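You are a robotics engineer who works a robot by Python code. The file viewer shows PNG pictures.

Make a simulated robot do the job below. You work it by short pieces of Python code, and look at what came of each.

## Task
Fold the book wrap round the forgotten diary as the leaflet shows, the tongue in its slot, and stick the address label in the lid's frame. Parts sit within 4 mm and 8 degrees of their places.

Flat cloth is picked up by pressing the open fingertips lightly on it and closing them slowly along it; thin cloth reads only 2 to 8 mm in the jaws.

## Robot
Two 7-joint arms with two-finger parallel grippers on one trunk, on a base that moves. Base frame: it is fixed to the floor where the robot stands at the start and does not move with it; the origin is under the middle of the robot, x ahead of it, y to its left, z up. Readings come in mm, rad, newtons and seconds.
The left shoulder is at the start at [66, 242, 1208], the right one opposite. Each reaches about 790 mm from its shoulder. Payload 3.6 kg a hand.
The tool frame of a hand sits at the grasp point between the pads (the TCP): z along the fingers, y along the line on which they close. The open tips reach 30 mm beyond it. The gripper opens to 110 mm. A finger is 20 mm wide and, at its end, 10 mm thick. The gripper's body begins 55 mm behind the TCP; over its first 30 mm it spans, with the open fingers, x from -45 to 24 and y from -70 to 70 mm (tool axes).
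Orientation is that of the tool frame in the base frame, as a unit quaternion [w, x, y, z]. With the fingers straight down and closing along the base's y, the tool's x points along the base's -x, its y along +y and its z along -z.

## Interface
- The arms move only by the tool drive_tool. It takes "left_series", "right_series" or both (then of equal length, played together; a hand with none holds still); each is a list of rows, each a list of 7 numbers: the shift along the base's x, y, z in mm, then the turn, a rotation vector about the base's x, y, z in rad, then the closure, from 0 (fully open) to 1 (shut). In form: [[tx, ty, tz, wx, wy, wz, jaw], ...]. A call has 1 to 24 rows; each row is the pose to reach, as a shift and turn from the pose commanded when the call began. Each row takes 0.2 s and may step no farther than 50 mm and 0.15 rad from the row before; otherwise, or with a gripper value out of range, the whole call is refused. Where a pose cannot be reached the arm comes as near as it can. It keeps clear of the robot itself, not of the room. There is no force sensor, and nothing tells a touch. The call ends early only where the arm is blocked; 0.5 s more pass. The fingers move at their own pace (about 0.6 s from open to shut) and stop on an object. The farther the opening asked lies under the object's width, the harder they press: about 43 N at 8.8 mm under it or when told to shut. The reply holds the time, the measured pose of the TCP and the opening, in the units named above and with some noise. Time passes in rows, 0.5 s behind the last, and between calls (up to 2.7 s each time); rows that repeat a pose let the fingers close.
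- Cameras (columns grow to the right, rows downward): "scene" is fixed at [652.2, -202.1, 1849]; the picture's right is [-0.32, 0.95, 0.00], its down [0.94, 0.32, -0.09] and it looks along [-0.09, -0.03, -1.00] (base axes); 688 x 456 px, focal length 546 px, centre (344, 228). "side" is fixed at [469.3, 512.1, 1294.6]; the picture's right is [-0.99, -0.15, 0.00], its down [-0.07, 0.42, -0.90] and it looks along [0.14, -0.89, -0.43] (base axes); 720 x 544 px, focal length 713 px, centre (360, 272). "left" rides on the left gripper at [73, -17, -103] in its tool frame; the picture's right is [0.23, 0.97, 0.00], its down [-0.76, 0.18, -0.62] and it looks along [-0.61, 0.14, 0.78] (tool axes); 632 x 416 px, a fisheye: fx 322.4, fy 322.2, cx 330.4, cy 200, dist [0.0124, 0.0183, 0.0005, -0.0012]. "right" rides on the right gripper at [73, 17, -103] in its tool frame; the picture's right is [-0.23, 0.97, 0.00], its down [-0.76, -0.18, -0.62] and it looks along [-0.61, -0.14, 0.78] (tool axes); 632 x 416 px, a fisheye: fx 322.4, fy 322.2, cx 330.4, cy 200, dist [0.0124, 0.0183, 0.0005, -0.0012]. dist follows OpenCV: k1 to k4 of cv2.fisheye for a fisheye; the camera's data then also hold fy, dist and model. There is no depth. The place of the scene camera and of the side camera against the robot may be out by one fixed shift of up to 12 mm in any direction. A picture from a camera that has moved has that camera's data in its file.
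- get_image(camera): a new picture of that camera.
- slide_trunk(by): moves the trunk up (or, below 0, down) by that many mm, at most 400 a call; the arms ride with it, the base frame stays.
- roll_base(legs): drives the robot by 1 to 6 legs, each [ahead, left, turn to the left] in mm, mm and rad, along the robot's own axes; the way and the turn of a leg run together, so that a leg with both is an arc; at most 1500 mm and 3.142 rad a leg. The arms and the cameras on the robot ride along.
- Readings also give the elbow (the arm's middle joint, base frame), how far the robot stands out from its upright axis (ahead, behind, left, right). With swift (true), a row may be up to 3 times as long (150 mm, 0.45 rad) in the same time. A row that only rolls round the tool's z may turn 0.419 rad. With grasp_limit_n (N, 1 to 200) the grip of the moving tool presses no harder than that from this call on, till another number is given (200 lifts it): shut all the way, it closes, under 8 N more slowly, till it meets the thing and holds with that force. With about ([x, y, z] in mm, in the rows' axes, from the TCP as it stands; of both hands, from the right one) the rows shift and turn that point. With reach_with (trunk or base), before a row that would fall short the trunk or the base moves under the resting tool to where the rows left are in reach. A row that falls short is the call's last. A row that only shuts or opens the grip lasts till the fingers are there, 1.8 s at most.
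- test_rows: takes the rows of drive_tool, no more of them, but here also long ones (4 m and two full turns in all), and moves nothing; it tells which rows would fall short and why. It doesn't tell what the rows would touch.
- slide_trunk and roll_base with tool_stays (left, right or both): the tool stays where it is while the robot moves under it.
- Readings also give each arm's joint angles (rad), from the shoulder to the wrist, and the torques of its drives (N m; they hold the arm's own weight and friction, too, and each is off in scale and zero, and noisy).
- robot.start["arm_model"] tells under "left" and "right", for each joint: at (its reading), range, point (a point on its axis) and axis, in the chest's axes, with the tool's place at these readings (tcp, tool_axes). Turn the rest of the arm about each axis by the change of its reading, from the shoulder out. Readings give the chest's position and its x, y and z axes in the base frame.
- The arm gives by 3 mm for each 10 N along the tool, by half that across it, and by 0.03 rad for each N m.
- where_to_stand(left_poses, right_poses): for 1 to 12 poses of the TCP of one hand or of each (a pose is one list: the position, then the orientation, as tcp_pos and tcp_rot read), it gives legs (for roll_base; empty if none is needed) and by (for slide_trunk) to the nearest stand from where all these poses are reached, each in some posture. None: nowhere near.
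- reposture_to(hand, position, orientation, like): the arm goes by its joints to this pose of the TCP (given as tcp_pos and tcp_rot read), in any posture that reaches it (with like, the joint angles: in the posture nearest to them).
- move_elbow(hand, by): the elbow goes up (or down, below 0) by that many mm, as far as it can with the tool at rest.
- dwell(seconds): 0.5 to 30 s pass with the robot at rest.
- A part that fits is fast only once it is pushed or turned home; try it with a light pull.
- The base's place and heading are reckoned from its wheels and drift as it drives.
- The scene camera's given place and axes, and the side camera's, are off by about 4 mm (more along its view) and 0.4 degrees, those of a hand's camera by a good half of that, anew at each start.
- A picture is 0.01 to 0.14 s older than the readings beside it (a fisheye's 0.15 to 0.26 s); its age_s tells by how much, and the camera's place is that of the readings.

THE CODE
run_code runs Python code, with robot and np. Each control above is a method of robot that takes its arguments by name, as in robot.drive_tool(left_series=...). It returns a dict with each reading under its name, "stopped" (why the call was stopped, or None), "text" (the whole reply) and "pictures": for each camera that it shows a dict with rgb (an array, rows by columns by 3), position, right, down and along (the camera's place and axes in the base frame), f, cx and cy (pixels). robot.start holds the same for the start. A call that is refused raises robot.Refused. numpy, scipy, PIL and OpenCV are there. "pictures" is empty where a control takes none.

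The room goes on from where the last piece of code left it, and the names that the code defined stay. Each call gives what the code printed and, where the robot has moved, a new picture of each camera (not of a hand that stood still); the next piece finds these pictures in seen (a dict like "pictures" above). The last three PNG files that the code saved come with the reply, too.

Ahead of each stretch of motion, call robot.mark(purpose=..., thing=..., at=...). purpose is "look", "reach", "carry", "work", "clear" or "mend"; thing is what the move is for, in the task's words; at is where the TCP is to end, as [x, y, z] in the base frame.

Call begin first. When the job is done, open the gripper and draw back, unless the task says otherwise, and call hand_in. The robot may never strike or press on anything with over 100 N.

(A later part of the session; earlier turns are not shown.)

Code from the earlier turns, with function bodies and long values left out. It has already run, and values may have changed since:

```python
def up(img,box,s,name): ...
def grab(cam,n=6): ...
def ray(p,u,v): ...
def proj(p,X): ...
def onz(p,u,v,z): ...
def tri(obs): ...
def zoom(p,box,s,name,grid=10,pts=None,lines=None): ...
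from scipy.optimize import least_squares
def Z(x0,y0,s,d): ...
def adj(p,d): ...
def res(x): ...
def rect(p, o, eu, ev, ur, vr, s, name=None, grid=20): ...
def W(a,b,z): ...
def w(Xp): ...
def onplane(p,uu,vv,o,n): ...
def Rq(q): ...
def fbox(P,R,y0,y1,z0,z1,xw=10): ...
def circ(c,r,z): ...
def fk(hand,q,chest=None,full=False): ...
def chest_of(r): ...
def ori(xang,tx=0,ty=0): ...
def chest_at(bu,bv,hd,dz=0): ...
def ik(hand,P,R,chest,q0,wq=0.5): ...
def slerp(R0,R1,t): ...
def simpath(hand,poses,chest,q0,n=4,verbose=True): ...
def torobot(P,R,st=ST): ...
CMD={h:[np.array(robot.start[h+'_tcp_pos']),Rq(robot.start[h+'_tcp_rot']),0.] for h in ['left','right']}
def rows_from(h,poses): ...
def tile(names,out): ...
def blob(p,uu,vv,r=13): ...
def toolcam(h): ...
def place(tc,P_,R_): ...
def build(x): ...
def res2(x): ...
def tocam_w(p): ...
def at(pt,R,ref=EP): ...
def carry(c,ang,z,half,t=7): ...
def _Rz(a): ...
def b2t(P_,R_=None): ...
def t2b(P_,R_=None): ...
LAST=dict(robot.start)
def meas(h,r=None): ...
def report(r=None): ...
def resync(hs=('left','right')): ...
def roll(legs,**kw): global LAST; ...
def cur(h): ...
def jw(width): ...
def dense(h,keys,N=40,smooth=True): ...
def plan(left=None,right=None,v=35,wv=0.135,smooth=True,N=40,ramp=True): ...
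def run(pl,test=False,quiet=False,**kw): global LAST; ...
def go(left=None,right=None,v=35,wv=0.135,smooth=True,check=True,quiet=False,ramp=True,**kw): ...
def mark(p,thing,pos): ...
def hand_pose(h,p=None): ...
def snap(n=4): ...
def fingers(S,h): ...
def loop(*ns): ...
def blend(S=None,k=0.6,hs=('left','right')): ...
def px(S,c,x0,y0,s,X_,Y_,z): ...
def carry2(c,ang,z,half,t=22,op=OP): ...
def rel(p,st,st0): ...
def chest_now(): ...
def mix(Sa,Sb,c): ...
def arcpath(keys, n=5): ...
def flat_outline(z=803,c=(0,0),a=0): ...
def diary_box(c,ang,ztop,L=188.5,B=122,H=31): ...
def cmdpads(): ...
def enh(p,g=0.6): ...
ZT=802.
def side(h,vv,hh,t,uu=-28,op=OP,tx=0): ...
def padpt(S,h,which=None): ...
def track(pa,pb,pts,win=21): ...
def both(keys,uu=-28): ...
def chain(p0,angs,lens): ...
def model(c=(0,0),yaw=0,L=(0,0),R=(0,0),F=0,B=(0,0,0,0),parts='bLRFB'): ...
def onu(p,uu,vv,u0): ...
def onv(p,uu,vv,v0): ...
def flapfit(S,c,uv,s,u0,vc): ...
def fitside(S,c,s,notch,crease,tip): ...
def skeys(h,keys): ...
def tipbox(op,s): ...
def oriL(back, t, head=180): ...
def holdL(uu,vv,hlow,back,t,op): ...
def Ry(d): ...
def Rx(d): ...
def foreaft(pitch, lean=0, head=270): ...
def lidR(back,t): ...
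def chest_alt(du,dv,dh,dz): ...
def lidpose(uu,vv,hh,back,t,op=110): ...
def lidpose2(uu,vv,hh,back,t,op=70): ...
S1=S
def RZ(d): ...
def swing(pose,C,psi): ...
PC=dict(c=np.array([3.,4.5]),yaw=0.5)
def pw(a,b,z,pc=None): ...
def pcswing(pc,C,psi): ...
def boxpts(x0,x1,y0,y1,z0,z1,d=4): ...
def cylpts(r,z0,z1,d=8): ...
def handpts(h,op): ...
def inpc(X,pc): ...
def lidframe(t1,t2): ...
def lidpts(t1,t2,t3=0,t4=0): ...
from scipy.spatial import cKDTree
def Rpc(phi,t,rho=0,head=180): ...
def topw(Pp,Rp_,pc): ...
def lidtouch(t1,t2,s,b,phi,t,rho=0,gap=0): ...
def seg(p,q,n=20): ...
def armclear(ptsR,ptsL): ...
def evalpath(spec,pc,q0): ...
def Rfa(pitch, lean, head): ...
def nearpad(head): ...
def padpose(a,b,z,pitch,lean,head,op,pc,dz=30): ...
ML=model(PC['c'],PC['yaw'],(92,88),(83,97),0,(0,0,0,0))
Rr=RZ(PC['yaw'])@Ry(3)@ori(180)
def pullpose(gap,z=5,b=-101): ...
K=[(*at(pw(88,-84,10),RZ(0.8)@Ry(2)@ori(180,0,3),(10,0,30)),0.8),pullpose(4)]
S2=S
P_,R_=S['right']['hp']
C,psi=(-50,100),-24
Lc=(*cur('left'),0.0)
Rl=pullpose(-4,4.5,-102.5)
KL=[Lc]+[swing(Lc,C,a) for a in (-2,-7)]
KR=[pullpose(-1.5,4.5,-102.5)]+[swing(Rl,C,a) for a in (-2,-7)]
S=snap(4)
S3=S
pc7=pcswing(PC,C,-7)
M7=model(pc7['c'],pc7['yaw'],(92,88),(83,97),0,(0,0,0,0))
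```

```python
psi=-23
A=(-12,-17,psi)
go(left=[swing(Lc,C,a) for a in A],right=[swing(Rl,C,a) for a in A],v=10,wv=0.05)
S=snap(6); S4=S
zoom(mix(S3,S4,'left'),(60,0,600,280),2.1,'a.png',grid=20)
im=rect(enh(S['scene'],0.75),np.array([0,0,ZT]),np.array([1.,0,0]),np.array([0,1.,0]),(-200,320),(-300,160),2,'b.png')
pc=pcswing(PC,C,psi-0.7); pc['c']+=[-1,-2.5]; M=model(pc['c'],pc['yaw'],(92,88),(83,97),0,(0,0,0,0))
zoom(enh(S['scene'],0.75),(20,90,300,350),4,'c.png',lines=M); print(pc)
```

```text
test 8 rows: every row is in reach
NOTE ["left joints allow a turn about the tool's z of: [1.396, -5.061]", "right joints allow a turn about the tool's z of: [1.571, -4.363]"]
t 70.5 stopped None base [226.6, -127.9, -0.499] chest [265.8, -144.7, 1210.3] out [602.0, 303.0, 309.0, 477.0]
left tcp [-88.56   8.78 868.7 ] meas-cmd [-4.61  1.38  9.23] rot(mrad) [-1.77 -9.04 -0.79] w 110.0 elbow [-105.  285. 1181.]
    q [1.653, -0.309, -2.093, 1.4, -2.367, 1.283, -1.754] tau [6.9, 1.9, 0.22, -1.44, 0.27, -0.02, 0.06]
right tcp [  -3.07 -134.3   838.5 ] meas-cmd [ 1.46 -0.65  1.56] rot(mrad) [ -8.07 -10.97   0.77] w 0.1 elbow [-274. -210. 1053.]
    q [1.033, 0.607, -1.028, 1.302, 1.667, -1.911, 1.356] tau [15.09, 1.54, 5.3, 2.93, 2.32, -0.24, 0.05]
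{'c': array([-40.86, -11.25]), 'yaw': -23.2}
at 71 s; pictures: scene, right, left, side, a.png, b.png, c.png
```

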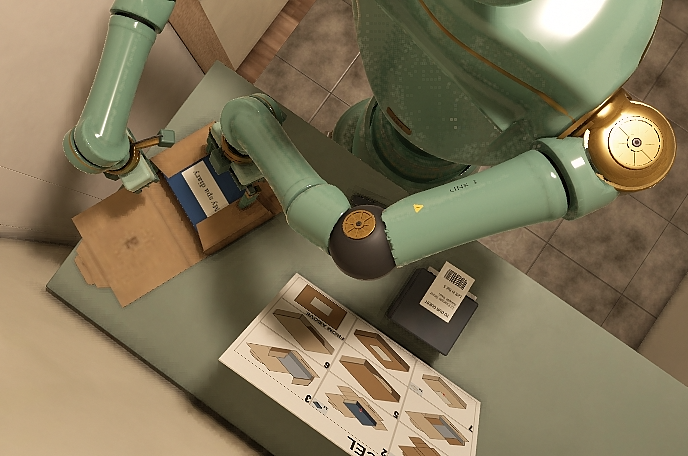

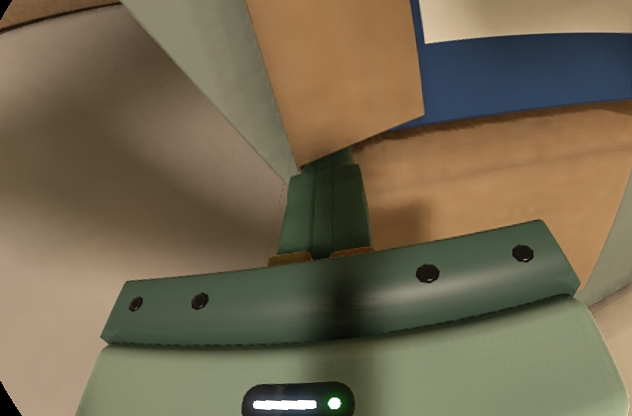

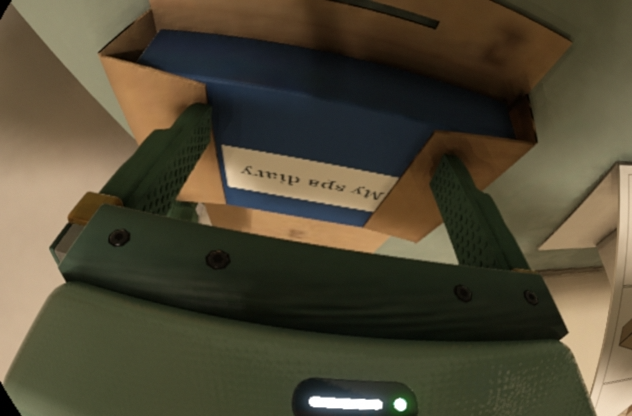

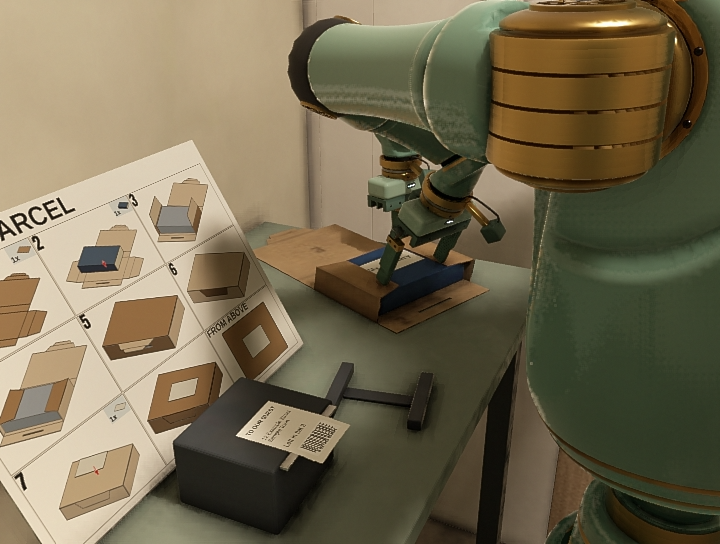

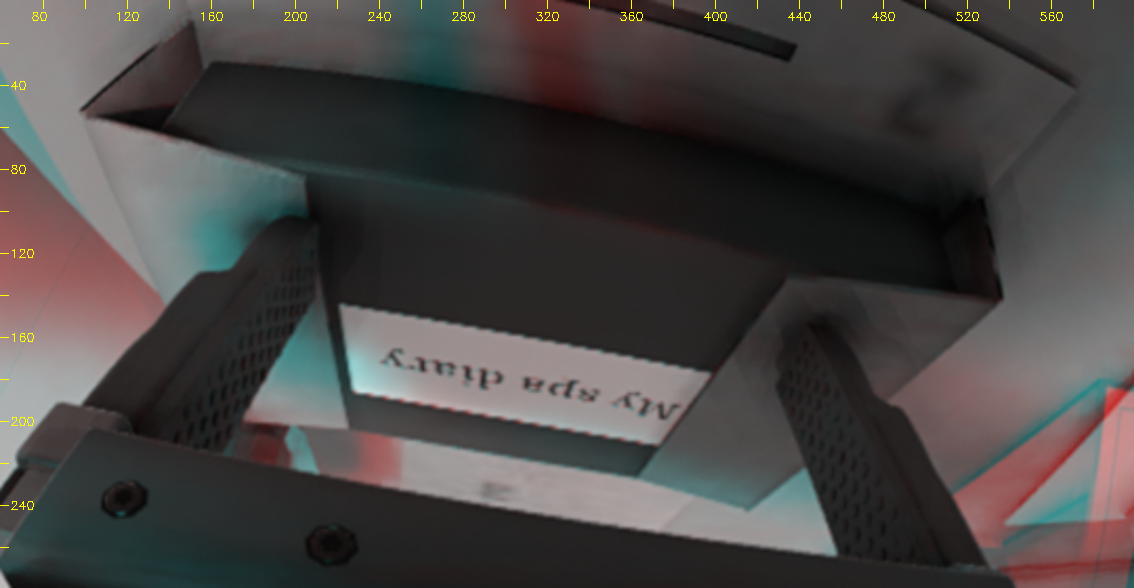

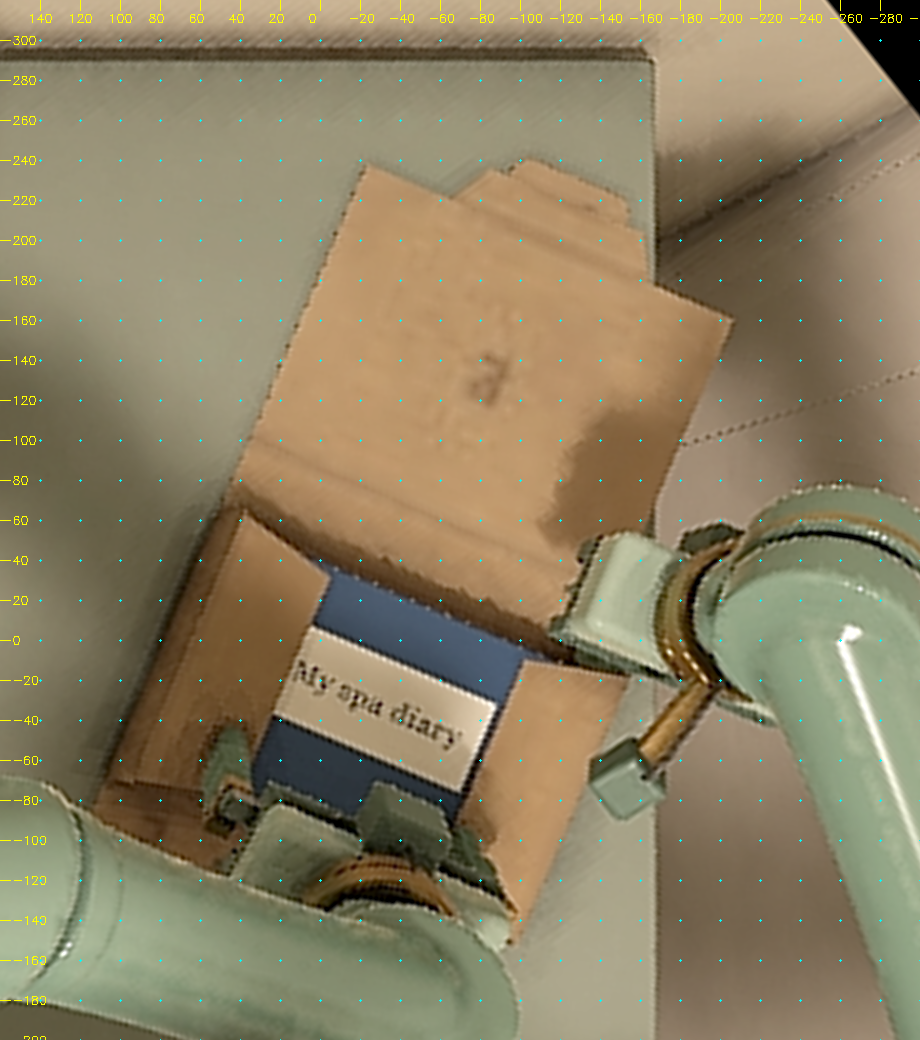

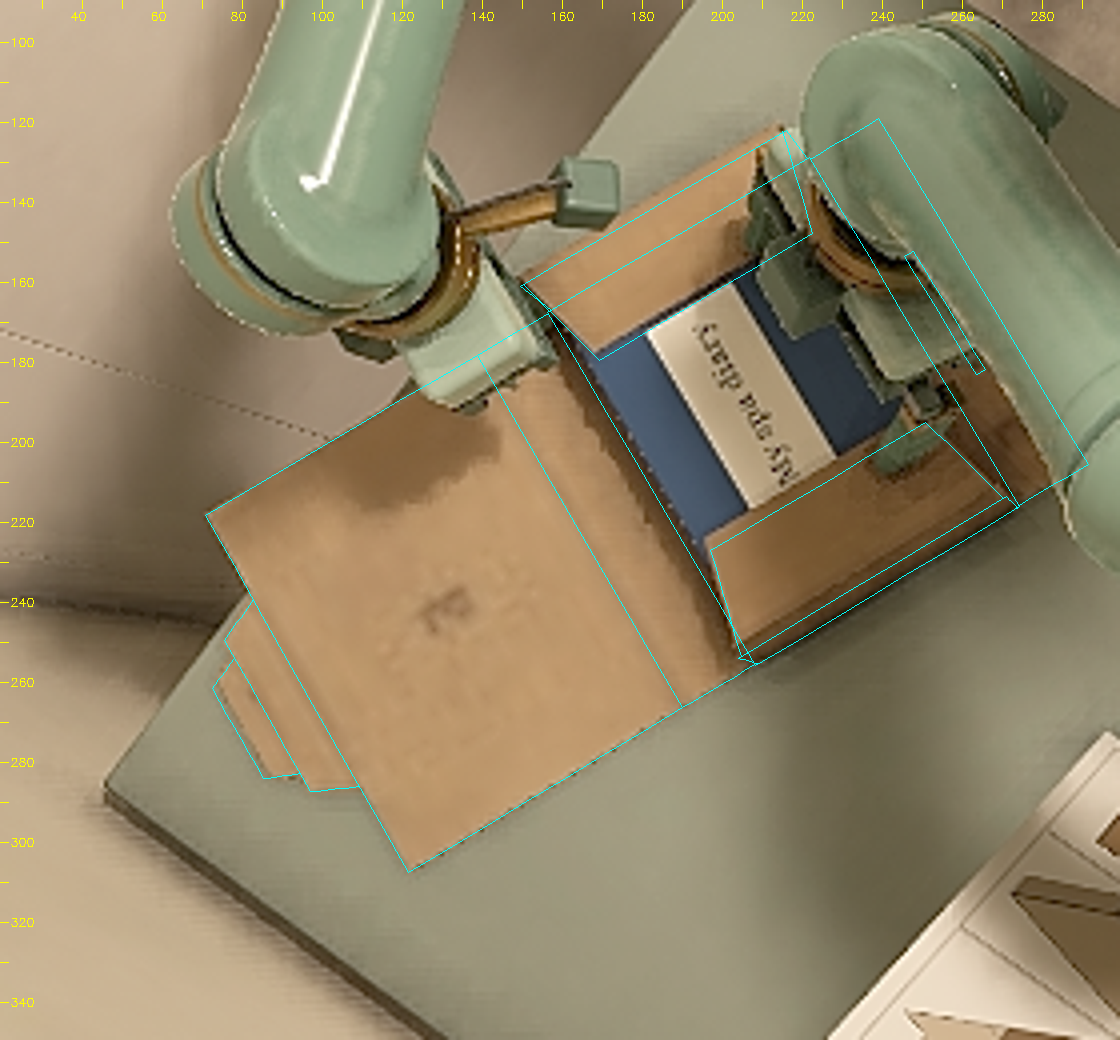

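```python
PC0=PC; PC=dict(c=np.array([-40.9,-11.3]),yaw=-23.2); pc=PC
ch=chest_now(); qL=np.array(LAST['left_joint angles']); qR=np.array(LAST['right_joint angles'])
oL=(qL,0,fk('left',qL,ch,True)[2])
PL,RL=S['left']['hp']; XL=np.vstack(handpts('left',110))@RL.T+PL; TL=cKDTree(XL)
def tippose(a,b,z,phi,t,rho=0,pc=None):
    pc=pc or PC; R_=Rpc(phi,t,rho); return (*topw(np.array([a,b,z])-R_@[0,0,30],R_,pc),1.0)
def tabledist(X):
    d=np.maximum(np.stack([-254-X[:,0],-167.5-X[:,1],X[:,2]-802],1),0); return np.linalg.norm(d,axis=1).min()
def checkplan(pl,q0,lid=(0,0),h='right'):
    q=q0; F,B=handpts(h,0); T=cKDTree(lidpts(*lid)) if lid else None
    for P_,R_,j in pl[h]:
        q,e=ik(h,P_,R_,ch,q); pts=fk(h,q,ch,True)[2]; Fw=P_+F@R_.T; Bw=P_+B@R_.T
        print(inpc(P_+R_@[0,0,30],PC)[0].round(0),'f-table %.0f b-table %.0f'%(tabledist(Fw),tabledist(Bw)),('f-lid %.1f b-lid %.0f'%(T.query(inpc(Fw,PC))[0].min(),T.query(inpc(Bw,PC))[0].min()) if lid else ''),'L %.0f'%TL.query(np.vstack([Fw,Bw]))[0].min(),'vmin %.0f'%Bw[:,1].min(),'err %.1f'%e,'elb',pts[3].round(0),q.round(2))
    return q
P_,R_,cs,fp=lidtouch(0,0,124,-101,33,30,0,2.5); hook=(*topw(P_,R_,PC),1.0); print(P_+R_@[0,0,30],cs,fp)
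K=[tippose(112,-116,14,6,8),tippose(185,-126,9,24,23),tippose(228,-116,-15,32,29),hook]
pl=plan(None,K,v=25,wv=0.12); q1=checkplan(pl,qR); run(pl,test=True)
spec=[(3,2,122,-93,33,30),(9,7,120,-84,31,31),(18,14,116,-78,26,32),(32,24,108,-74,16,32),(50,30,100,-72,8,30),(70,30,96,-70,2,27),(88,31,94,-68,0,24)]
K2=evalpath(spec,PC,q1)
```

```text
[ 237.   -101.    -31.76] 118.76381620004253 [-11.  15.   8.]
[  85. -103.    8.] f-table 9 b-table 93 f-lid 8.4 b-lid 93 L 27 vmin -226 err 0.0 elb [-284. -217. 1053.] [ 1.01  0.64 -1.    1.32  1.65 -1.86  1.31]
[ 103. -112.   13.] f-table 13 b-table 94 f-lid 14.1 b-lid 98 L 40 vmin -245 err 0.0 elb [-297. -228. 1052.] [ 0.98  0.68 -0.94  1.35  1.59 -1.73  1.21]
[ 121. -118.   14.] f-table 13 b-table 92 f-lid 17.5 b-lid 98 L 56 vmin -261 err 0.0 elb [-308. -233. 1049.] [ 0.94  0.71 -0.89  1.34  1.54 -1.59  1.09]
[ 141. -123.   13.] f-table 14 b-table 90 f-lid 19.9 b-lid 96 L 73 vmin -277 err 0.0 elb [-314. -235. 1045.] [ 0.91  0.72 -0.84  1.31  1.5  -1.45  0.94]
[ 163. -126.   11.] f-table 17 b-table 87 f-lid 21.5 b-lid 93 L 92 vmin -292 err 0.0 elb [-316. -233. 1040.] [ 0.88  0.71 -0.79  1.24  1.48 -1.31  0.77]
[ 182. -126.    9.] f-table 22 b-table 82 f-lid 20.7 b-lid 89 L 108 vmin -303 err 0.0 elb [-316. -228. 1034.] [ 0.86  0.69 -0.74  1.17  1.48 -1.18  0.59]
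[ 203. -123.    2.] f-table 25 b-table 69 f-lid 15.7 b-lid 78 L 125 vmin -311 err 0.0 elb [-305. -216. 1029.] [ 0.87  0.63 -0.7   1.04  1.5  -1.08  0.41]
[ 222. -118.  -10.] f-table 28 b-table 51 f-lid 11.3 b-lid 63 L 135 vmin -320 err 0.0 elb [-289. -199. 1026.] [ 0.89  0.55 -0.65  0.86  1.55 -0.99  0.17]
[ 236. -110.  -25.] f-table 26 b-table 32 f-lid 8.0 b-lid 45 L 140 vmin -322 err 0.0 elb [-266. -177. 1027.] [ 0.94  0.46 -0.6   0.66  1.61 -0.94 -0.06]
[ 237. -101.  -32.] f-table 19 b-table 21 f-lid 2.1 b-lid 35 L 135 vmin -316 err 0.0 elb [-260. -169. 1027.] [ 0.95  0.42 -0.59  0.6   1.61 -0.91 -0.12]
test 10 rows: every row is in reach
(3, 2, 122, -93, 33, 30) tip [238. -93. -28.] cs 113 fz -7 body-lid 28 hand-hand 131 lid-L 112 vmin -309 tabl 13 err 0.0 elb [-259. -168. 1027.] wr [   3. -251.  935.] arm 211 [ 0.9  0.4 -0.6  0.6  1.6 -0.9 -0.1]
(9, 7, 120, -84, 31, 31) tip [243. -84. -13.] cs 117 fz -22 body-lid 23 hand-hand 137 lid-L 112 vmin -309 tabl 6 err 0.0 elb [-247. -165. 1038.] wr [  15. -250.  952.] arm 205 [ 1.   0.4 -0.6  0.6  1.6 -1.  -0. ]
(18, 14, 116, -78, 26, 32) tip [243. -78.  19.] cs 112 fz -34 body-lid 17 hand-hand 142 lid-L 112 vmin -314 tabl 99 err 0.0 elb [-238. -170. 1055.] wr [  31. -254.  990.] arm 206 [ 1.1  0.4 -0.6  0.6  1.6 -1.1  0.1]
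(32, 24, 108, -74, 16, 32) tip [217. -74.  77.] cs 143 fz -40 body-lid 11 hand-hand 137 lid-L 112 vmin -314 tabl 99 err 0.0 elb [-248. -195. 1071.] wr [  36. -252. 1059.] arm 227 [ 1.1  0.5 -0.7  0.8  1.7 -1.4  0.5]
(50, 30, 100, -72, 8, 30) tip [144. -72. 124.] cs 149 fz -28 body-lid 23 hand-hand 112 lid-L 112 vmin -287 tabl 99 err 0.0 elb [-291. -240. 1077.] wr [  -4. -225. 1116.] arm 265 [ 1.1  0.7 -0.8  1.3  1.9 -1.6  1. ]
(70, 30, 96, -70, 2, 27) tip [ 82. -70. 134.] cs 93 fz 30 body-lid 26 hand-hand 84 lid-L 102 vmin -259 tabl 99 err 0.0 elb [-317. -261. 1086.] wr [ -39. -197. 1133.] arm 269 [ 1.   0.8 -0.8  1.6  2.  -1.7  1.3]
(88, 31, 94, -68, 0, 24) tip [ 39. -68. 127.] cs 96 fz 30 body-lid 36 hand-hand 63 lid-L 45 vmin -233 tabl 99 err 0.0 elb [-335. -272. 1088.] wr [ -67. -171. 1131.] arm 246 [ 1.   0.9 -0.9  1.7  2.  -1.7  1.4]
at 71 s; pictures: scene, side
```

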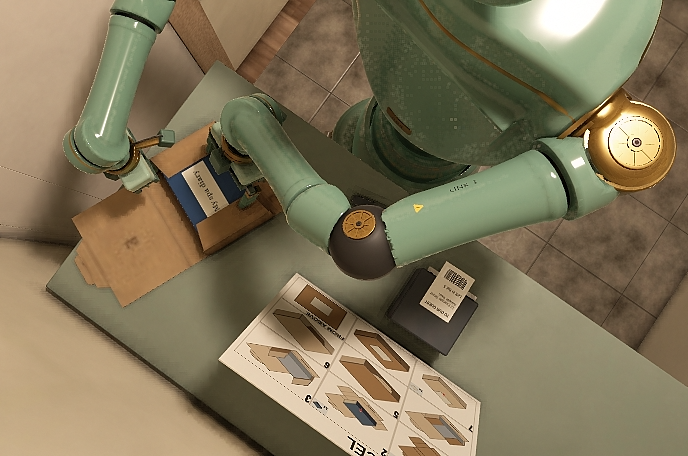

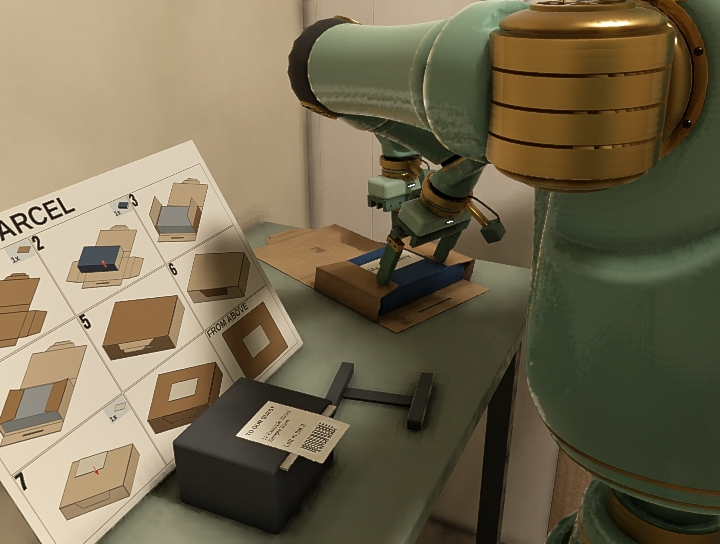

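```python
F0,B0=handpts('right',0)
def lidstate(p,ratio):   # p: total angle
    t2max=40*ratio
    t1=p/(1+ratio) if p<40*(1+ratio) else min(p-t2max,91)
    return t1,p-t1
def lidon(Pw,Rw,ratio,pmin=0):
    X=inpc(Pw+F0@Rw.T,PC); X=X[X[:,1]>-99.3]; best=None
    for p in np.arange(180,pmin-1,-0.5):
        t1,t2=lidstate(p,ratio); o,e,n=lidframe(t1,t2); s=(X-o)@e; d=(X-o)@n; m=(s>0)&(s<149)&(np.abs(d)<1.2)
        if m.any(): return p,s[m].mean()
    return 0,0
def checkarc(pl,q0):
    q=q0
    for P_,R_,j in pl['right']:
        q,e=ik('right',P_,R_,ch,q); pts=fk('right',q,ch,True)[2]; Fw=P_+F0@R_.T; Bw=P_+B0@R_.T; tip=inpc(P_+R_@[0,0,30],PC)[0]; txt=''
        for ratio in (0.3,0.75,1.0):
            p,s=lidon(P_,R_,ratio); st=lidstate(p,ratio); o,e_,n=lidframe(*st); lp=lidpts(*st)
            txt+=' | %3.0f s%3.0f tip%3.0f b%3.0f L%3.0f'%(p,s,(tip-o)@e_,cKDTree(lp).query(inpc(Bw,PC))[0].min(),cKDTree(inpc(XL,PC)).query(lp)[0].min())
        print(tip.round(0),'ft %.0f'%min(99,tabledist(Fw)),'L %.0f'%TL.query(np.vstack([Fw,Bw]))[0].min(),'vmin %.0f'%Bw[:,1].min(),'e %.0f'%e,'elb',pts[3].round(0),txt)
    return q
K2=[tippose(239,-95,-22,33,30),tippose(240,-88,-2,32,31),tippose(233,-83,32,29,32),tippose(203,-80,78,22,33),tippose(145,-76,114,12,32),tippose(88,-72,126,4,28),tippose(42,-68,122,0,24)]
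_sv=list(CMD['right']); CMD['right']=[*t2b(hook[0],hook[1]),1.0]
pl2=plan(None,K2,v=18,wv=0.1); CMD['right']=_sv
_=checkarc(pl2,q1)
```

```text
[239. -96. -25.] ft 15 L 134 vmin -312 e 0 elb [-260. -170. 1028.]  |   4 s116 tip123 b 33 L112 |   4 s116 tip123 b 33 L112 |   4 s116 tip123 b 33 L112
[240. -90.  -9.] ft 10 L 136 vmin -311 e 0 elb [-261. -174. 1031.]  |  14 s117 tip120 b 30 L112 |  14 s117 tip120 b 31 L112 |  15 s117 tip120 b 31 L112
[238. -86.   7.] ft 9 L 139 vmin -311 e 0 elb [-263. -181. 1035.]  |  22 s119 tip116 b 30 L112 |  23 s117 tip116 b 31 L112 |  24 s117 tip116 b 32 L112
[235. -84.  24.] ft 22 L 133 vmin -311 e 0 elb [-267. -189. 1038.]  |  29 s113 tip114 b 32 L112 |  30 s114 tip113 b 32 L112 |  32 s106 tip112 b 31 L112
[230. -82.  40.] ft 35 L 128 vmin -311 e 0 elb [-270. -196. 1043.]  |  37 s108 tip110 b 23 L112 |  39 s110 tip109 b 23 L112 |  40 s109 tip108 b 22 L112
[221. -81.  55.] ft 48 L 125 vmin -311 e 0 elb [-274. -204. 1047.]  |  44 s114 tip106 b 20 L112 |  46 s114 tip105 b 19 L112 |  47 s114 tip105 b 19 L112
[211. -81.  69.] ft 61 L 120 vmin -310 e 0 elb [-280. -213. 1051.]  |  50 s117 tip102 b 16 L112 |  53 s118 tip101 b 16 L112 |  54 s119 tip101 b 16 L112
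[199. -80.  81.] ft 74 L 115 vmin -308 e 0 elb [-286. -221. 1055.]  |  57 s123 tip 98 b 14 L112 |  60 s125 tip 98 b 14 L112 |  62 s126 tip 98 b 14 L112
[186. -79.  92.] ft 86 L 112 vmin -305 e 0 elb [-291. -228. 1059.]  |  64 s128 tip 94 b 11 L112 |  67 s131 tip 94 b 13 L112 |  68 s133 tip 95 b 14 L112
[171. -78. 102.] ft 96 L 107 vmin -300 e 0 elb [-297. -236. 1064.]  |  68 s132 tip 92 b 12 L112 |  72 s136 tip 92 b 14 L112 |  74 s138 tip 93 b 15 L112
[155. -77. 110.] ft 99 L 102 vmin -296 e 0 elb [-303. -243. 1068.]  |  74 s138 tip 89 b 12 L112 |  78 s142 tip 90 b 15 L112 |  80 s145 tip 92 b 17 L112
[138. -76. 116.] ft 99 L 98 vmin -289 e 0 elb [-309. -249. 1072.]  |  80 s143 tip 87 b 13 L112 |  83 s145 tip 89 b 16 L112 |  85 s148 tip 91 b 18 L112
[121. -74. 121.] ft 99 L 92 vmin -281 e 0 elb [-314. -255. 1077.]  |  84 s147 tip 86 b 15 L112 |  88 s144 tip 89 b 18 L112 |  90 s148 tip 91 b 20 L112
[104. -73. 125.] ft 99 L 84 vmin -272 e 0 elb [-319. -260. 1081.]  |  89 s147 tip 87 b 16 L110 |  92 s147 tip 89 b 19 L112 |  94 s135 tip 92 b 22 L112
[ 86. -72. 126.] ft 99 L 78 vmin -263 e 0 elb [-323. -264. 1085.]  |  94 s123 tip 86 b 17 L107 |  98 s 89 tip 89 b 20 L106 | 101 s 93 tip 91 b 23 L105
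[ 68. -70. 125.] ft 99 L 70 vmin -251 e 0 elb [-328. -268. 1088.]  | 102 s 83 tip 85 b 18 L 86 | 106 s 89 tip 87 b 21 L 84 | 110 s 89 tip 90 b 25 L 81
[ 51. -69. 124.] ft 99 L 64 vmin -240 e 0 elb [-332. -271. 1090.]  | 112 s 86 tip 86 b 25 L 62 | 115 s 88 tip 88 b 28 L 59 | 118 s 91 tip 90 b 32 L 56
[ 42. -68. 122.] ft 99 L 61 vmin -234 e 0 elb [-334. -272. 1091.]  | 118 s 89 tip 87 b 31 L 46 | 118 s 91 tip 88 b 32 L 46 | 122 s 92 tip 90 b 36 L 41
at 71 s; pictures: none, as the robot has not moved
```

```python
K=[tippose(112,-116,14,6,8),tippose(185,-126,9,24,23),tippose(228,-117,-15,32,29),tippose(238,-102,-29,33,30),tippose(240,-95,-19,33,30),tippose(240,-89,0,32,31),tippose(234,-84,28,29,32)]
mark('work','lid of the book wrap',K[-1][0])
go(right=K,v=[25,28,24,16,10,12,16],wv=0.12)
S=snap(4); S5=S
st=lidstate(33,0.75); M=model(PC['c'],PC['yaw'],(92,88),(83,97),0,(*st,0,0))
zoom(enh(S['side'],0.8),(230,150,500,350),4,'c.png',lines=M)
```

```text
test 15 rows: every row is in reach
NOTE ["right joints allow a turn about the tool's z of: [2.793, -3.142]"]
t 73.9 stopped None base [226.6, -127.9, -0.499] chest [265.1, -145.8, 1211.2] out [695.0, 303.0, 309.0, 455.0]
left tcp [-86.48   7.41 868.3 ] meas-cmd [-2.54  0.01  8.83] rot(mrad) [ -4.84 -16.98  23.18] w 110.0 elbow [-104.  283. 1181.]
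    q [1.651, -0.314, -2.094, 1.389, -2.374, 1.293, -1.737] tau [5.27, -1.85, 1.35, 1.62, 0.8, -0.58, -0.64]
right tcp [ 121.39 -192.25  854.6 ] meas-cmd [-2.1  -1.81  1.35] rot(mrad) [-10.51   0.41  -1.75] w 0.1 elbow [-269. -195. 1039.]
    q [0.962, 0.513, -0.628, 0.86, 1.592, -1.1, 0.225] tau [23.66, 0.53, 5.74, 4.79, 1.8, 0.78, -0.06]
at 74 s; pictures: scene, right, side, c.png
```

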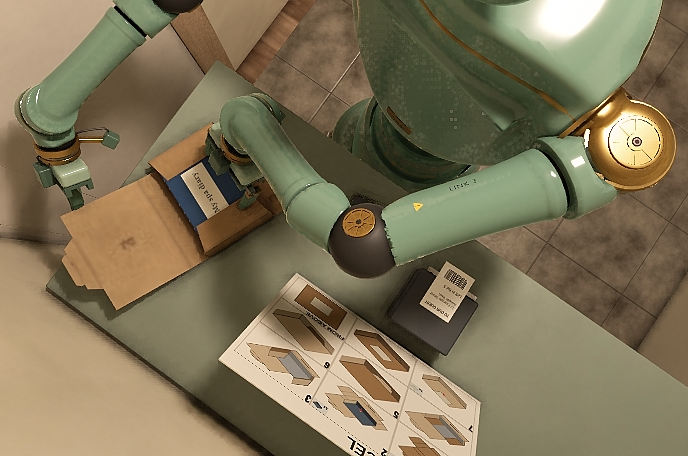

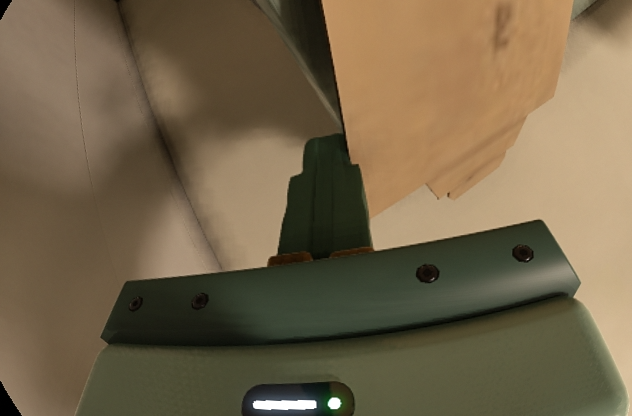

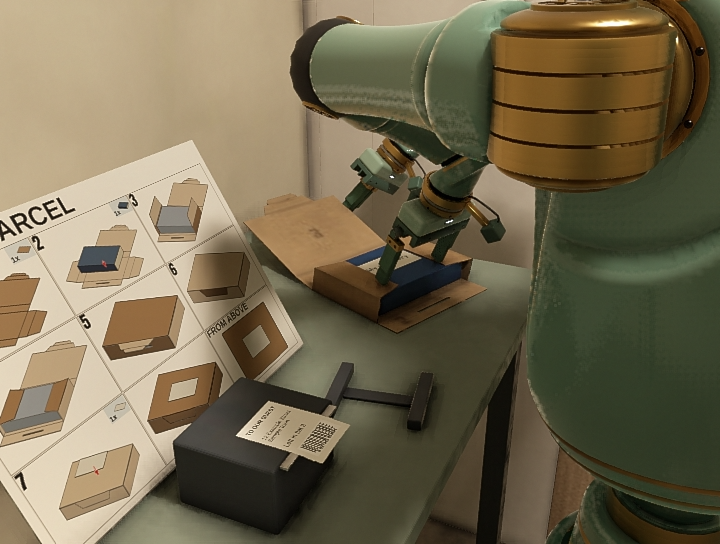

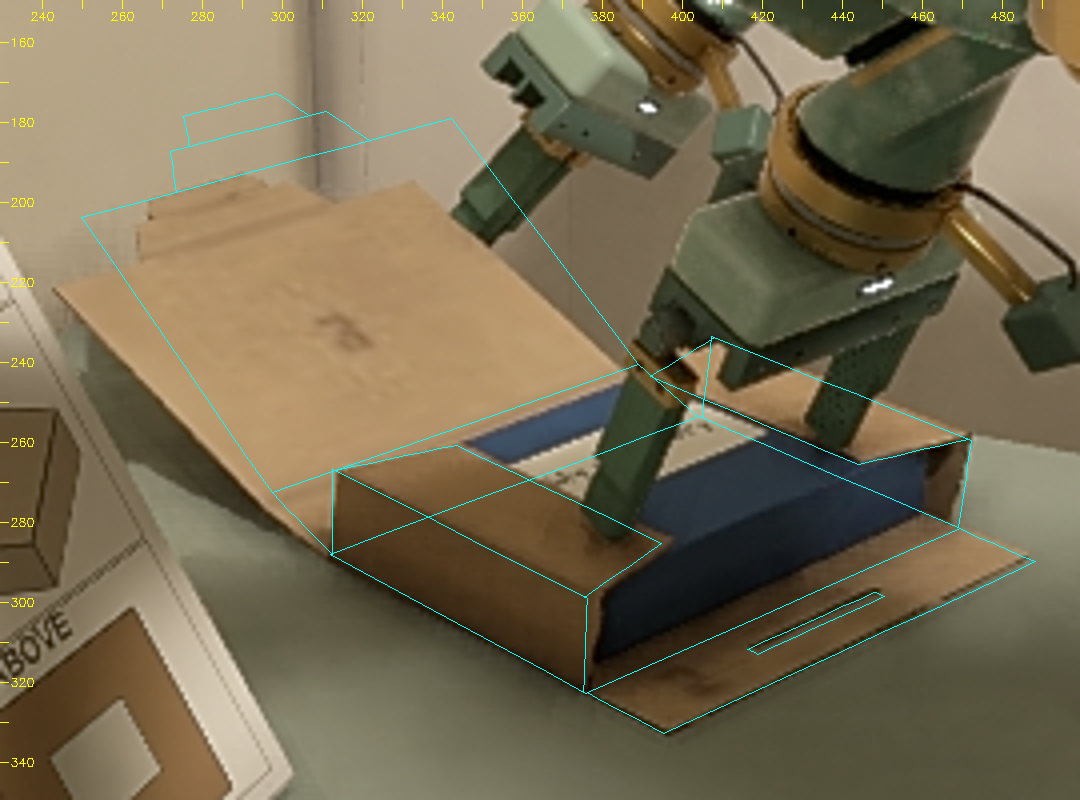

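```python
zoom(enh(S['right'],0.7),(260,60,460,260),5,'a.png',lines=fingers(S,'right'))
zoom(mix(S4,S5,'left'),(60,0,600,280),2.1,'b.png',grid=20)
zoom(enh(S['scene'],0.75),(20,110,300,350),4,'c.png',lines=model(PC['c'],PC['yaw'],(92,88),(83,97),0,(12,8,0,0)))
```

```text
at 74 s; pictures: a.png, b.png, c.png
```

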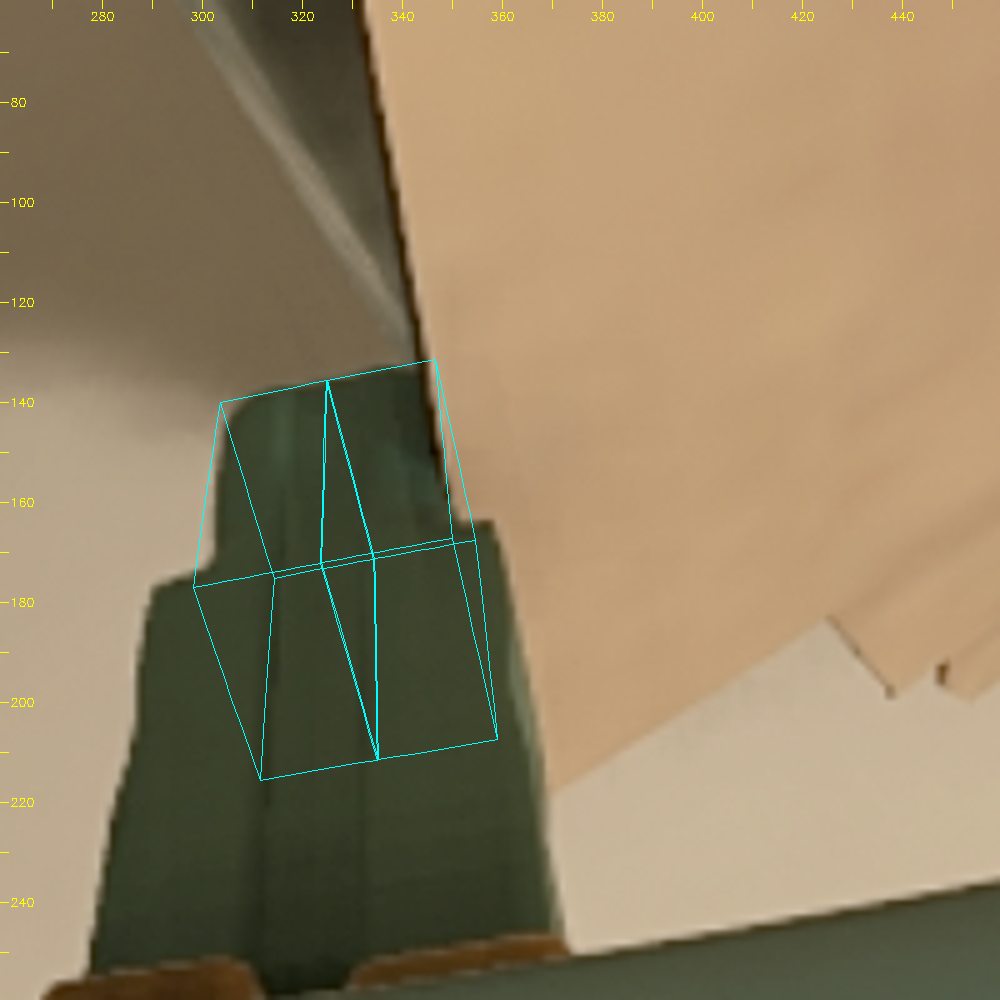

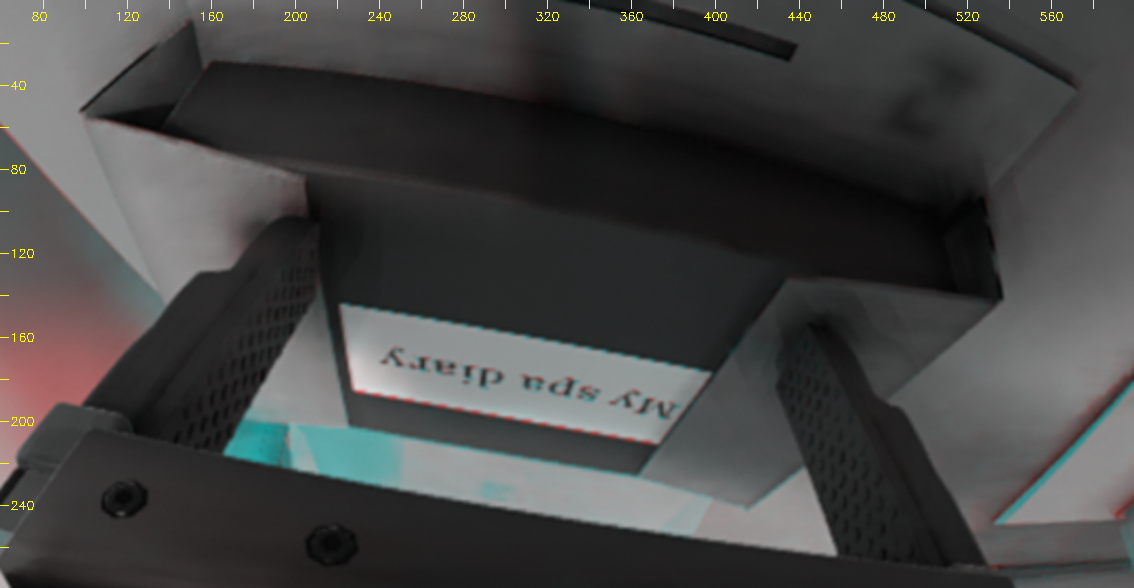

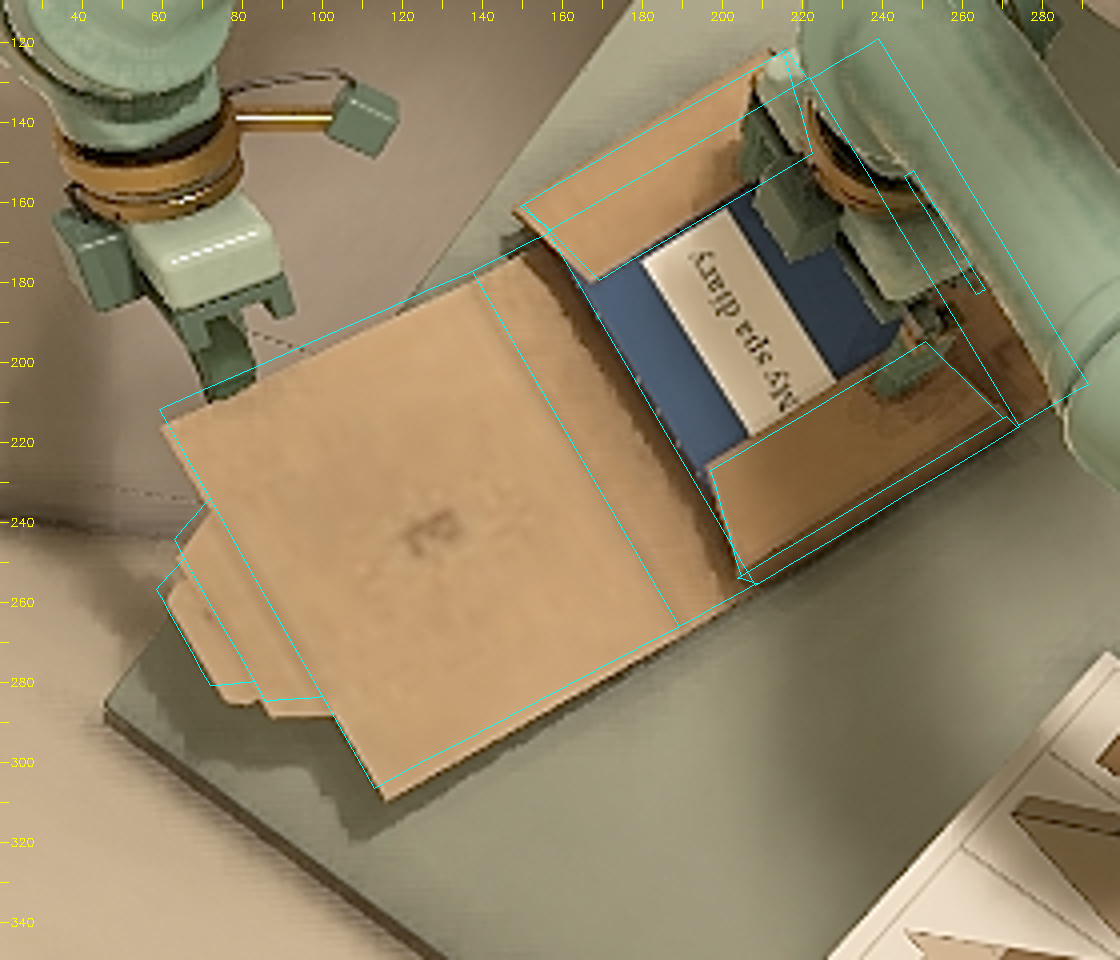

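```python
def lidpt(t1,t2,s,b,pc): o,e,n=lidframe(t1,t2); X=o+s*e; return pw(X[0],b,X[2],pc)
def fitlid(S,obs,x0,w=(0.05,0.05,0.05,0.02,0.02)):
    def f(x):
        pc=dict(c=x[:2],yaw=x[2]); r=[]
        for cam,kind,ab,uv in obs:
            X=lidpt(x[3],x[4],*ab,pc) if kind=='lid' else pw(*ab,pc)
            r+=list(proj(S[cam],X)[0]-uv)
        return np.concatenate([r,np.array(w)*(x-x0)])
    s=least_squares(f,np.array(x0,float)); print('fit',s.x,'res',s.fun[:-5].round(1)); return s.x
obs=[('scene','lid',(149,-99.3),(59.9,216.6)),('scene','lid',(149,99.3),(115.9,309.6)),('side','lid',(149,99.3),(242.6,221.6)),('side','lid',(149,-99.3),(333.4,194.9)),('side','p',(-111.3,99.3,0),(395.9,332.9)),('side','p',(-111.3,-99.3,0),(485.9,290.4))]
x=fitlid(S,obs,[-40.9,-11.3,-22,12,8])
PC=dict(c=x[:2],yaw=x[2])
M=model(PC['c'],PC['yaw'],(92,88),(83,97),0,(x[3],x[4],0,0))
zoom(enh(S['right'],0.7),(200,0,600,260),2.7,'a.png',lines=M+fingers(S,'right'))
zoom(enh(S['side'],0.8),(230,150,500,350),4,'c.png',lines=M)
for nm,(P_,R_) in (('cmd',cur('right')),('cam',S['right']['hp'])):
    print(nm,[inpc(P_+R_@p,PC)[0].round(1) for p in ([0,0,30],[10,10,30],[10,10,3],[10,15,3],[-10,10,3])])
# where the step is on the finger
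for uv in ((351,164),(358,163.5),(302,174),(290,177)):
    d=S['right']['hp'][1].T@ray(S['right'],*uv); o=S['right']['hp'][1].T@(S['right']['position']-S['right']['hp'][0]); print(uv,o+d*(10-o[0])/d[0])
```

```text
fit [-38.69  -9.13 -22.03   7.75  14.15] res [ 0.2 -0.5 -0.   0.2 -0.  -0.2 -0.5  0.2 -0.5  0.4  0.7 -1. ]
cmd [array([231. , -91.6,  28. ]), array([219.9, -82.9,  27.8]), array([208.5, -97. ,  47.8]), array([207.3, -92.7,  50.1]), array([226. , -97.3,  57.5])]
cam [array([230.1, -94.9,  29. ]), array([219. , -86.2,  28.7]), array([ 207.5, -100.1,   48.8]), array([206.3, -95.8,  51.1]), array([ 225. , -100.3,   58.6])]
(351, 164) [10.   10.55  2.05]
(358, 163.5) [10.  13.2  1.5]
(302, 174) [10.   -8.62  1.61]
(290, 177) [ 10.   -13.43   1.16]
at 74 s; pictures: a.png, c.png
```

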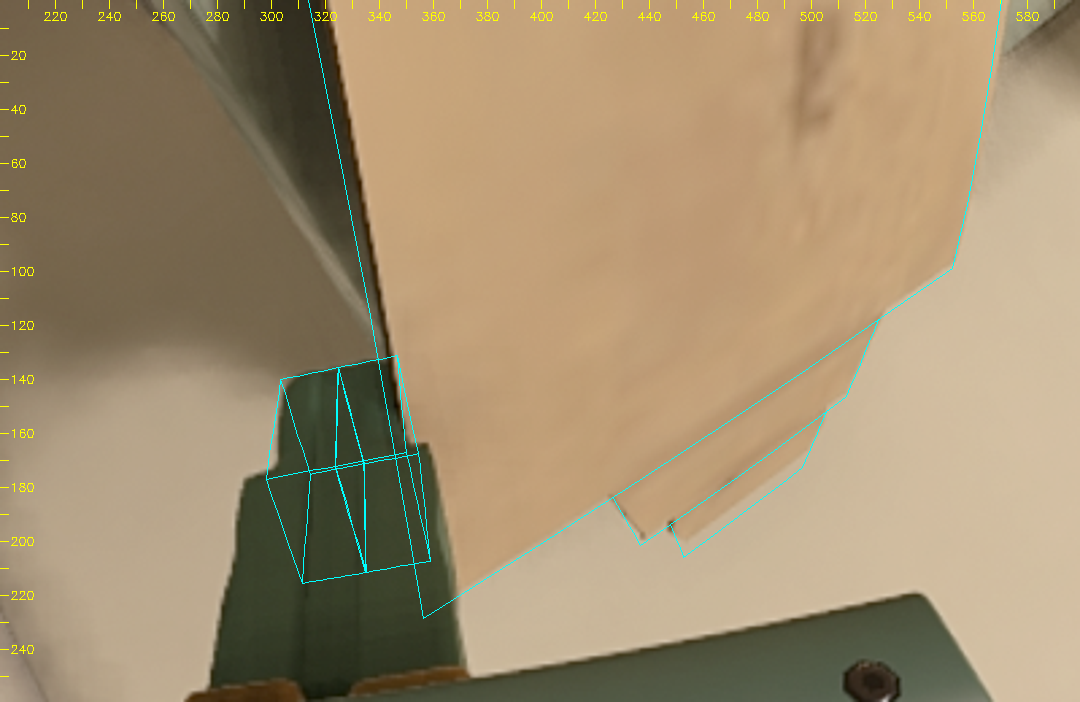

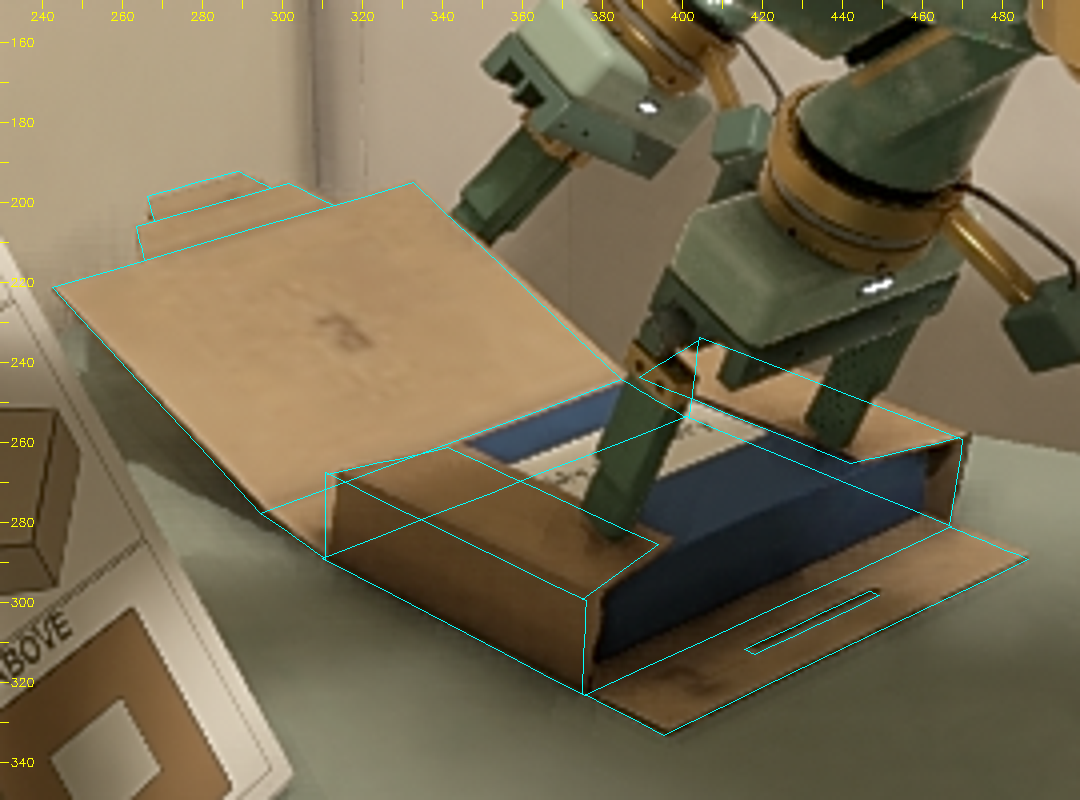

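```python
def handpts(h,op):
    a=op/2; s=1 if h=='right' else -1
    F=np.vstack([boxpts(-10,10,k*a,k*(a+9.5),2,30,2) for k in(1,-1)]+[boxpts(-10,10,k*a,k*(a+13.5),-55,2,2.5) for k in(1,-1)])
    cam=np.array([73,17*s,-103.]); 
    B=np.vstack([boxpts(-45,24,-70,70,-85,-55,5),boxpts(-45,30,-60,60,-120,-85,8),cylpts(46,-240,-120),cam+boxpts(-16,20,-18,18,-24,10,6),np.linspace(cam+[0,0,-15],[40,8*s,-150],8)])
    return F,B
F0,B0=handpts('right',0)
ch=chest_now(); qL=np.array(LAST['left_joint angles']); qR=np.array(LAST['right_joint angles'])
PL,RL=S['left']['hp']; XL=np.vstack(handpts('left',110))@RL.T+PL; TL=cKDTree(XL)
def refpose(p,s,b,phi,t,ref,ratio=0.85,off=1.0):
    o,e,n=lidframe(*lidstate(p,ratio)); R_=Rpc(phi,t); X=o+s*e+off*n+[0,b,0]
    return (*topw(X-R_@np.array(ref,float),R_,PC),1.0)
NT=(10,10,2); TP=(10,5,30)
K2=[refpose(34,102,-98.5,27,32,NT),refpose(49,101,-99.5,20,34,NT),refpose(64,102,-100.3,12,35,NT),refpose(79,104,-100.8,2,35,NT),refpose(94,106,-100.5,-4,33,NT),refpose(106,86,-76,-4,28,TP),refpose(119,88,-66,-2,22,TP)]
pl2=plan(None,K2,v=18,wv=0.1); _=checkarc(pl2,qR); run(pl2,test=True)
for P_,R_,j in pl2['right']: print([inpc(P_+R_@p,PC)[0][1].round(1) for p in ([10,10,30],[10,10,2],[10,13.5,2])],end=' ')
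```

```text
[227. -92.  36.] ft 32 L 127 vmin -313 e 0 elb [-271. -195. 1040.]  |  29 s112 tip112 b 48 L111 |  31 s104 tip111 b 46 L111 |  32 s107 tip111 b 47 L111
[216. -92.  50.] ft 44 L 123 vmin -314 e 0 elb [-278. -205. 1044.]  |  36 s103 tip105 b 44 L111 |  38 s104 tip105 b 43 L111 |  39 s104 tip105 b 42 L111
[202. -92.  63.] ft 56 L 119 vmin -319 e 0 elb [-281. -212. 1049.]  |  44 s102 tip 98 b 37 L111 |  47 s103 tip 97 b 35 L111 |  48 s104 tip 97 b 34 L111
[187. -92.  75.] ft 68 L 116 vmin -322 e 0 elb [-284. -219. 1055.]  |  51 s101 tip 92 b 32 L111 |  54 s103 tip 91 b 30 L111 |  56 s104 tip 92 b 31 L111
[171. -92.  86.] ft 79 L 116 vmin -324 e 0 elb [-287. -226. 1061.]  |  58 s102 tip 85 b 27 L111 |  62 s104 tip 86 b 26 L111 |  64 s106 tip 86 b 26 L111
[153. -93.  94.] ft 88 L 117 vmin -325 e 0 elb [-289. -232. 1067.]  |  66 s103 tip 80 b 22 L111 |  70 s105 tip 81 b 23 L111 |  72 s108 tip 82 b 24 L111
[135. -93. 101.] ft 96 L 117 vmin -325 e 0 elb [-291. -237. 1072.]  |  73 s102 tip 76 b 19 L111 |  78 s105 tip 78 b 21 L111 |  80 s108 tip 80 b 23 L111
[116. -94. 106.] ft 99 L 114 vmin -320 e 0 elb [-300. -245. 1075.]  |  80 s101 tip 73 b 18 L111 |  84 s 96 tip 75 b 20 L111 |  87 s 95 tip 77 b 23 L111
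[ 98. -94. 110.] ft 99 L 109 vmin -314 e 0 elb [-307. -252. 1078.]  |  88 s 73 tip 72 b 18 L110 |  94 s 74 tip 74 b 21 L111 |  96 s 77 tip 76 b 24 L111
[ 83. -87. 115.] ft 99 L 97 vmin -294 e 0 elb [-311. -256. 1082.]  |  95 s 74 tip 75 b 18 L102 | 101 s 76 tip 77 b 23 L 98 | 104 s 78 tip 79 b 26 L 96
[ 69. -79. 117.] ft 99 L 81 vmin -269 e 0 elb [-313. -259. 1085.]  | 102 s 76 tip 77 b 18 L 84 | 108 s 80 tip 79 b 24 L 81 | 110 s 82 tip 81 b 29 L 78
[ 53. -73. 116.] ft 99 L 65 vmin -243 e 0 elb [-318. -262. 1086.]  | 113 s 79 tip 78 b 27 L 60 | 116 s 80 tip 79 b 30 L 57 | 118 s 84 tip 82 b 33 L 54
[ 45. -71. 115.] ft 99 L 58 vmin -231 e 0 elb [-320. -263. 1086.]  | 118 s 81 tip 79 b 32 L 44 | 119 s 82 tip 80 b 32 L 44 | 122 s 85 tip 82 b 37 L 38
test 13 rows: every row is in reach
[np.float64(-83.2), np.float64(-97.9), np.float64(-94.9)] [np.float64(-83.7), np.float64(-98.6), np.float64(-95.7)] [np.float64(-83.8), np.float64(-99.2), np.float64(-96.3)] [np.float64(-84.0), np.float64(-99.8), np.float64(-96.9)] [np.float64(-84.2), np.float64(-100.2), np.float64(-97.3)] [np.float64(-84.5), np.float64(-100.6), np.float64(-97.7)] [np.float64(-84.7), np.float64(-100.8), np.float64(-97.9)] [np.float64(-85.8), np.float64(-101.6), np.float64(-98.7)] [np.float64(-85.8), np.float64(-101.2), np.float64(-98.2)] [np.float64(-78.7), np.float64(-92.8), np.float64(-89.8)] [np.float64(-69.8), np.float64(-82.5), np.float64(-79.4)] [np.float64(-63.8), np.float64(-75.0), np.float64(-71.8)] [np.float64(-61.4), np.float64(-71.9), np.float64(-68.6)]
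at 74 s; pictures: scene, side
```

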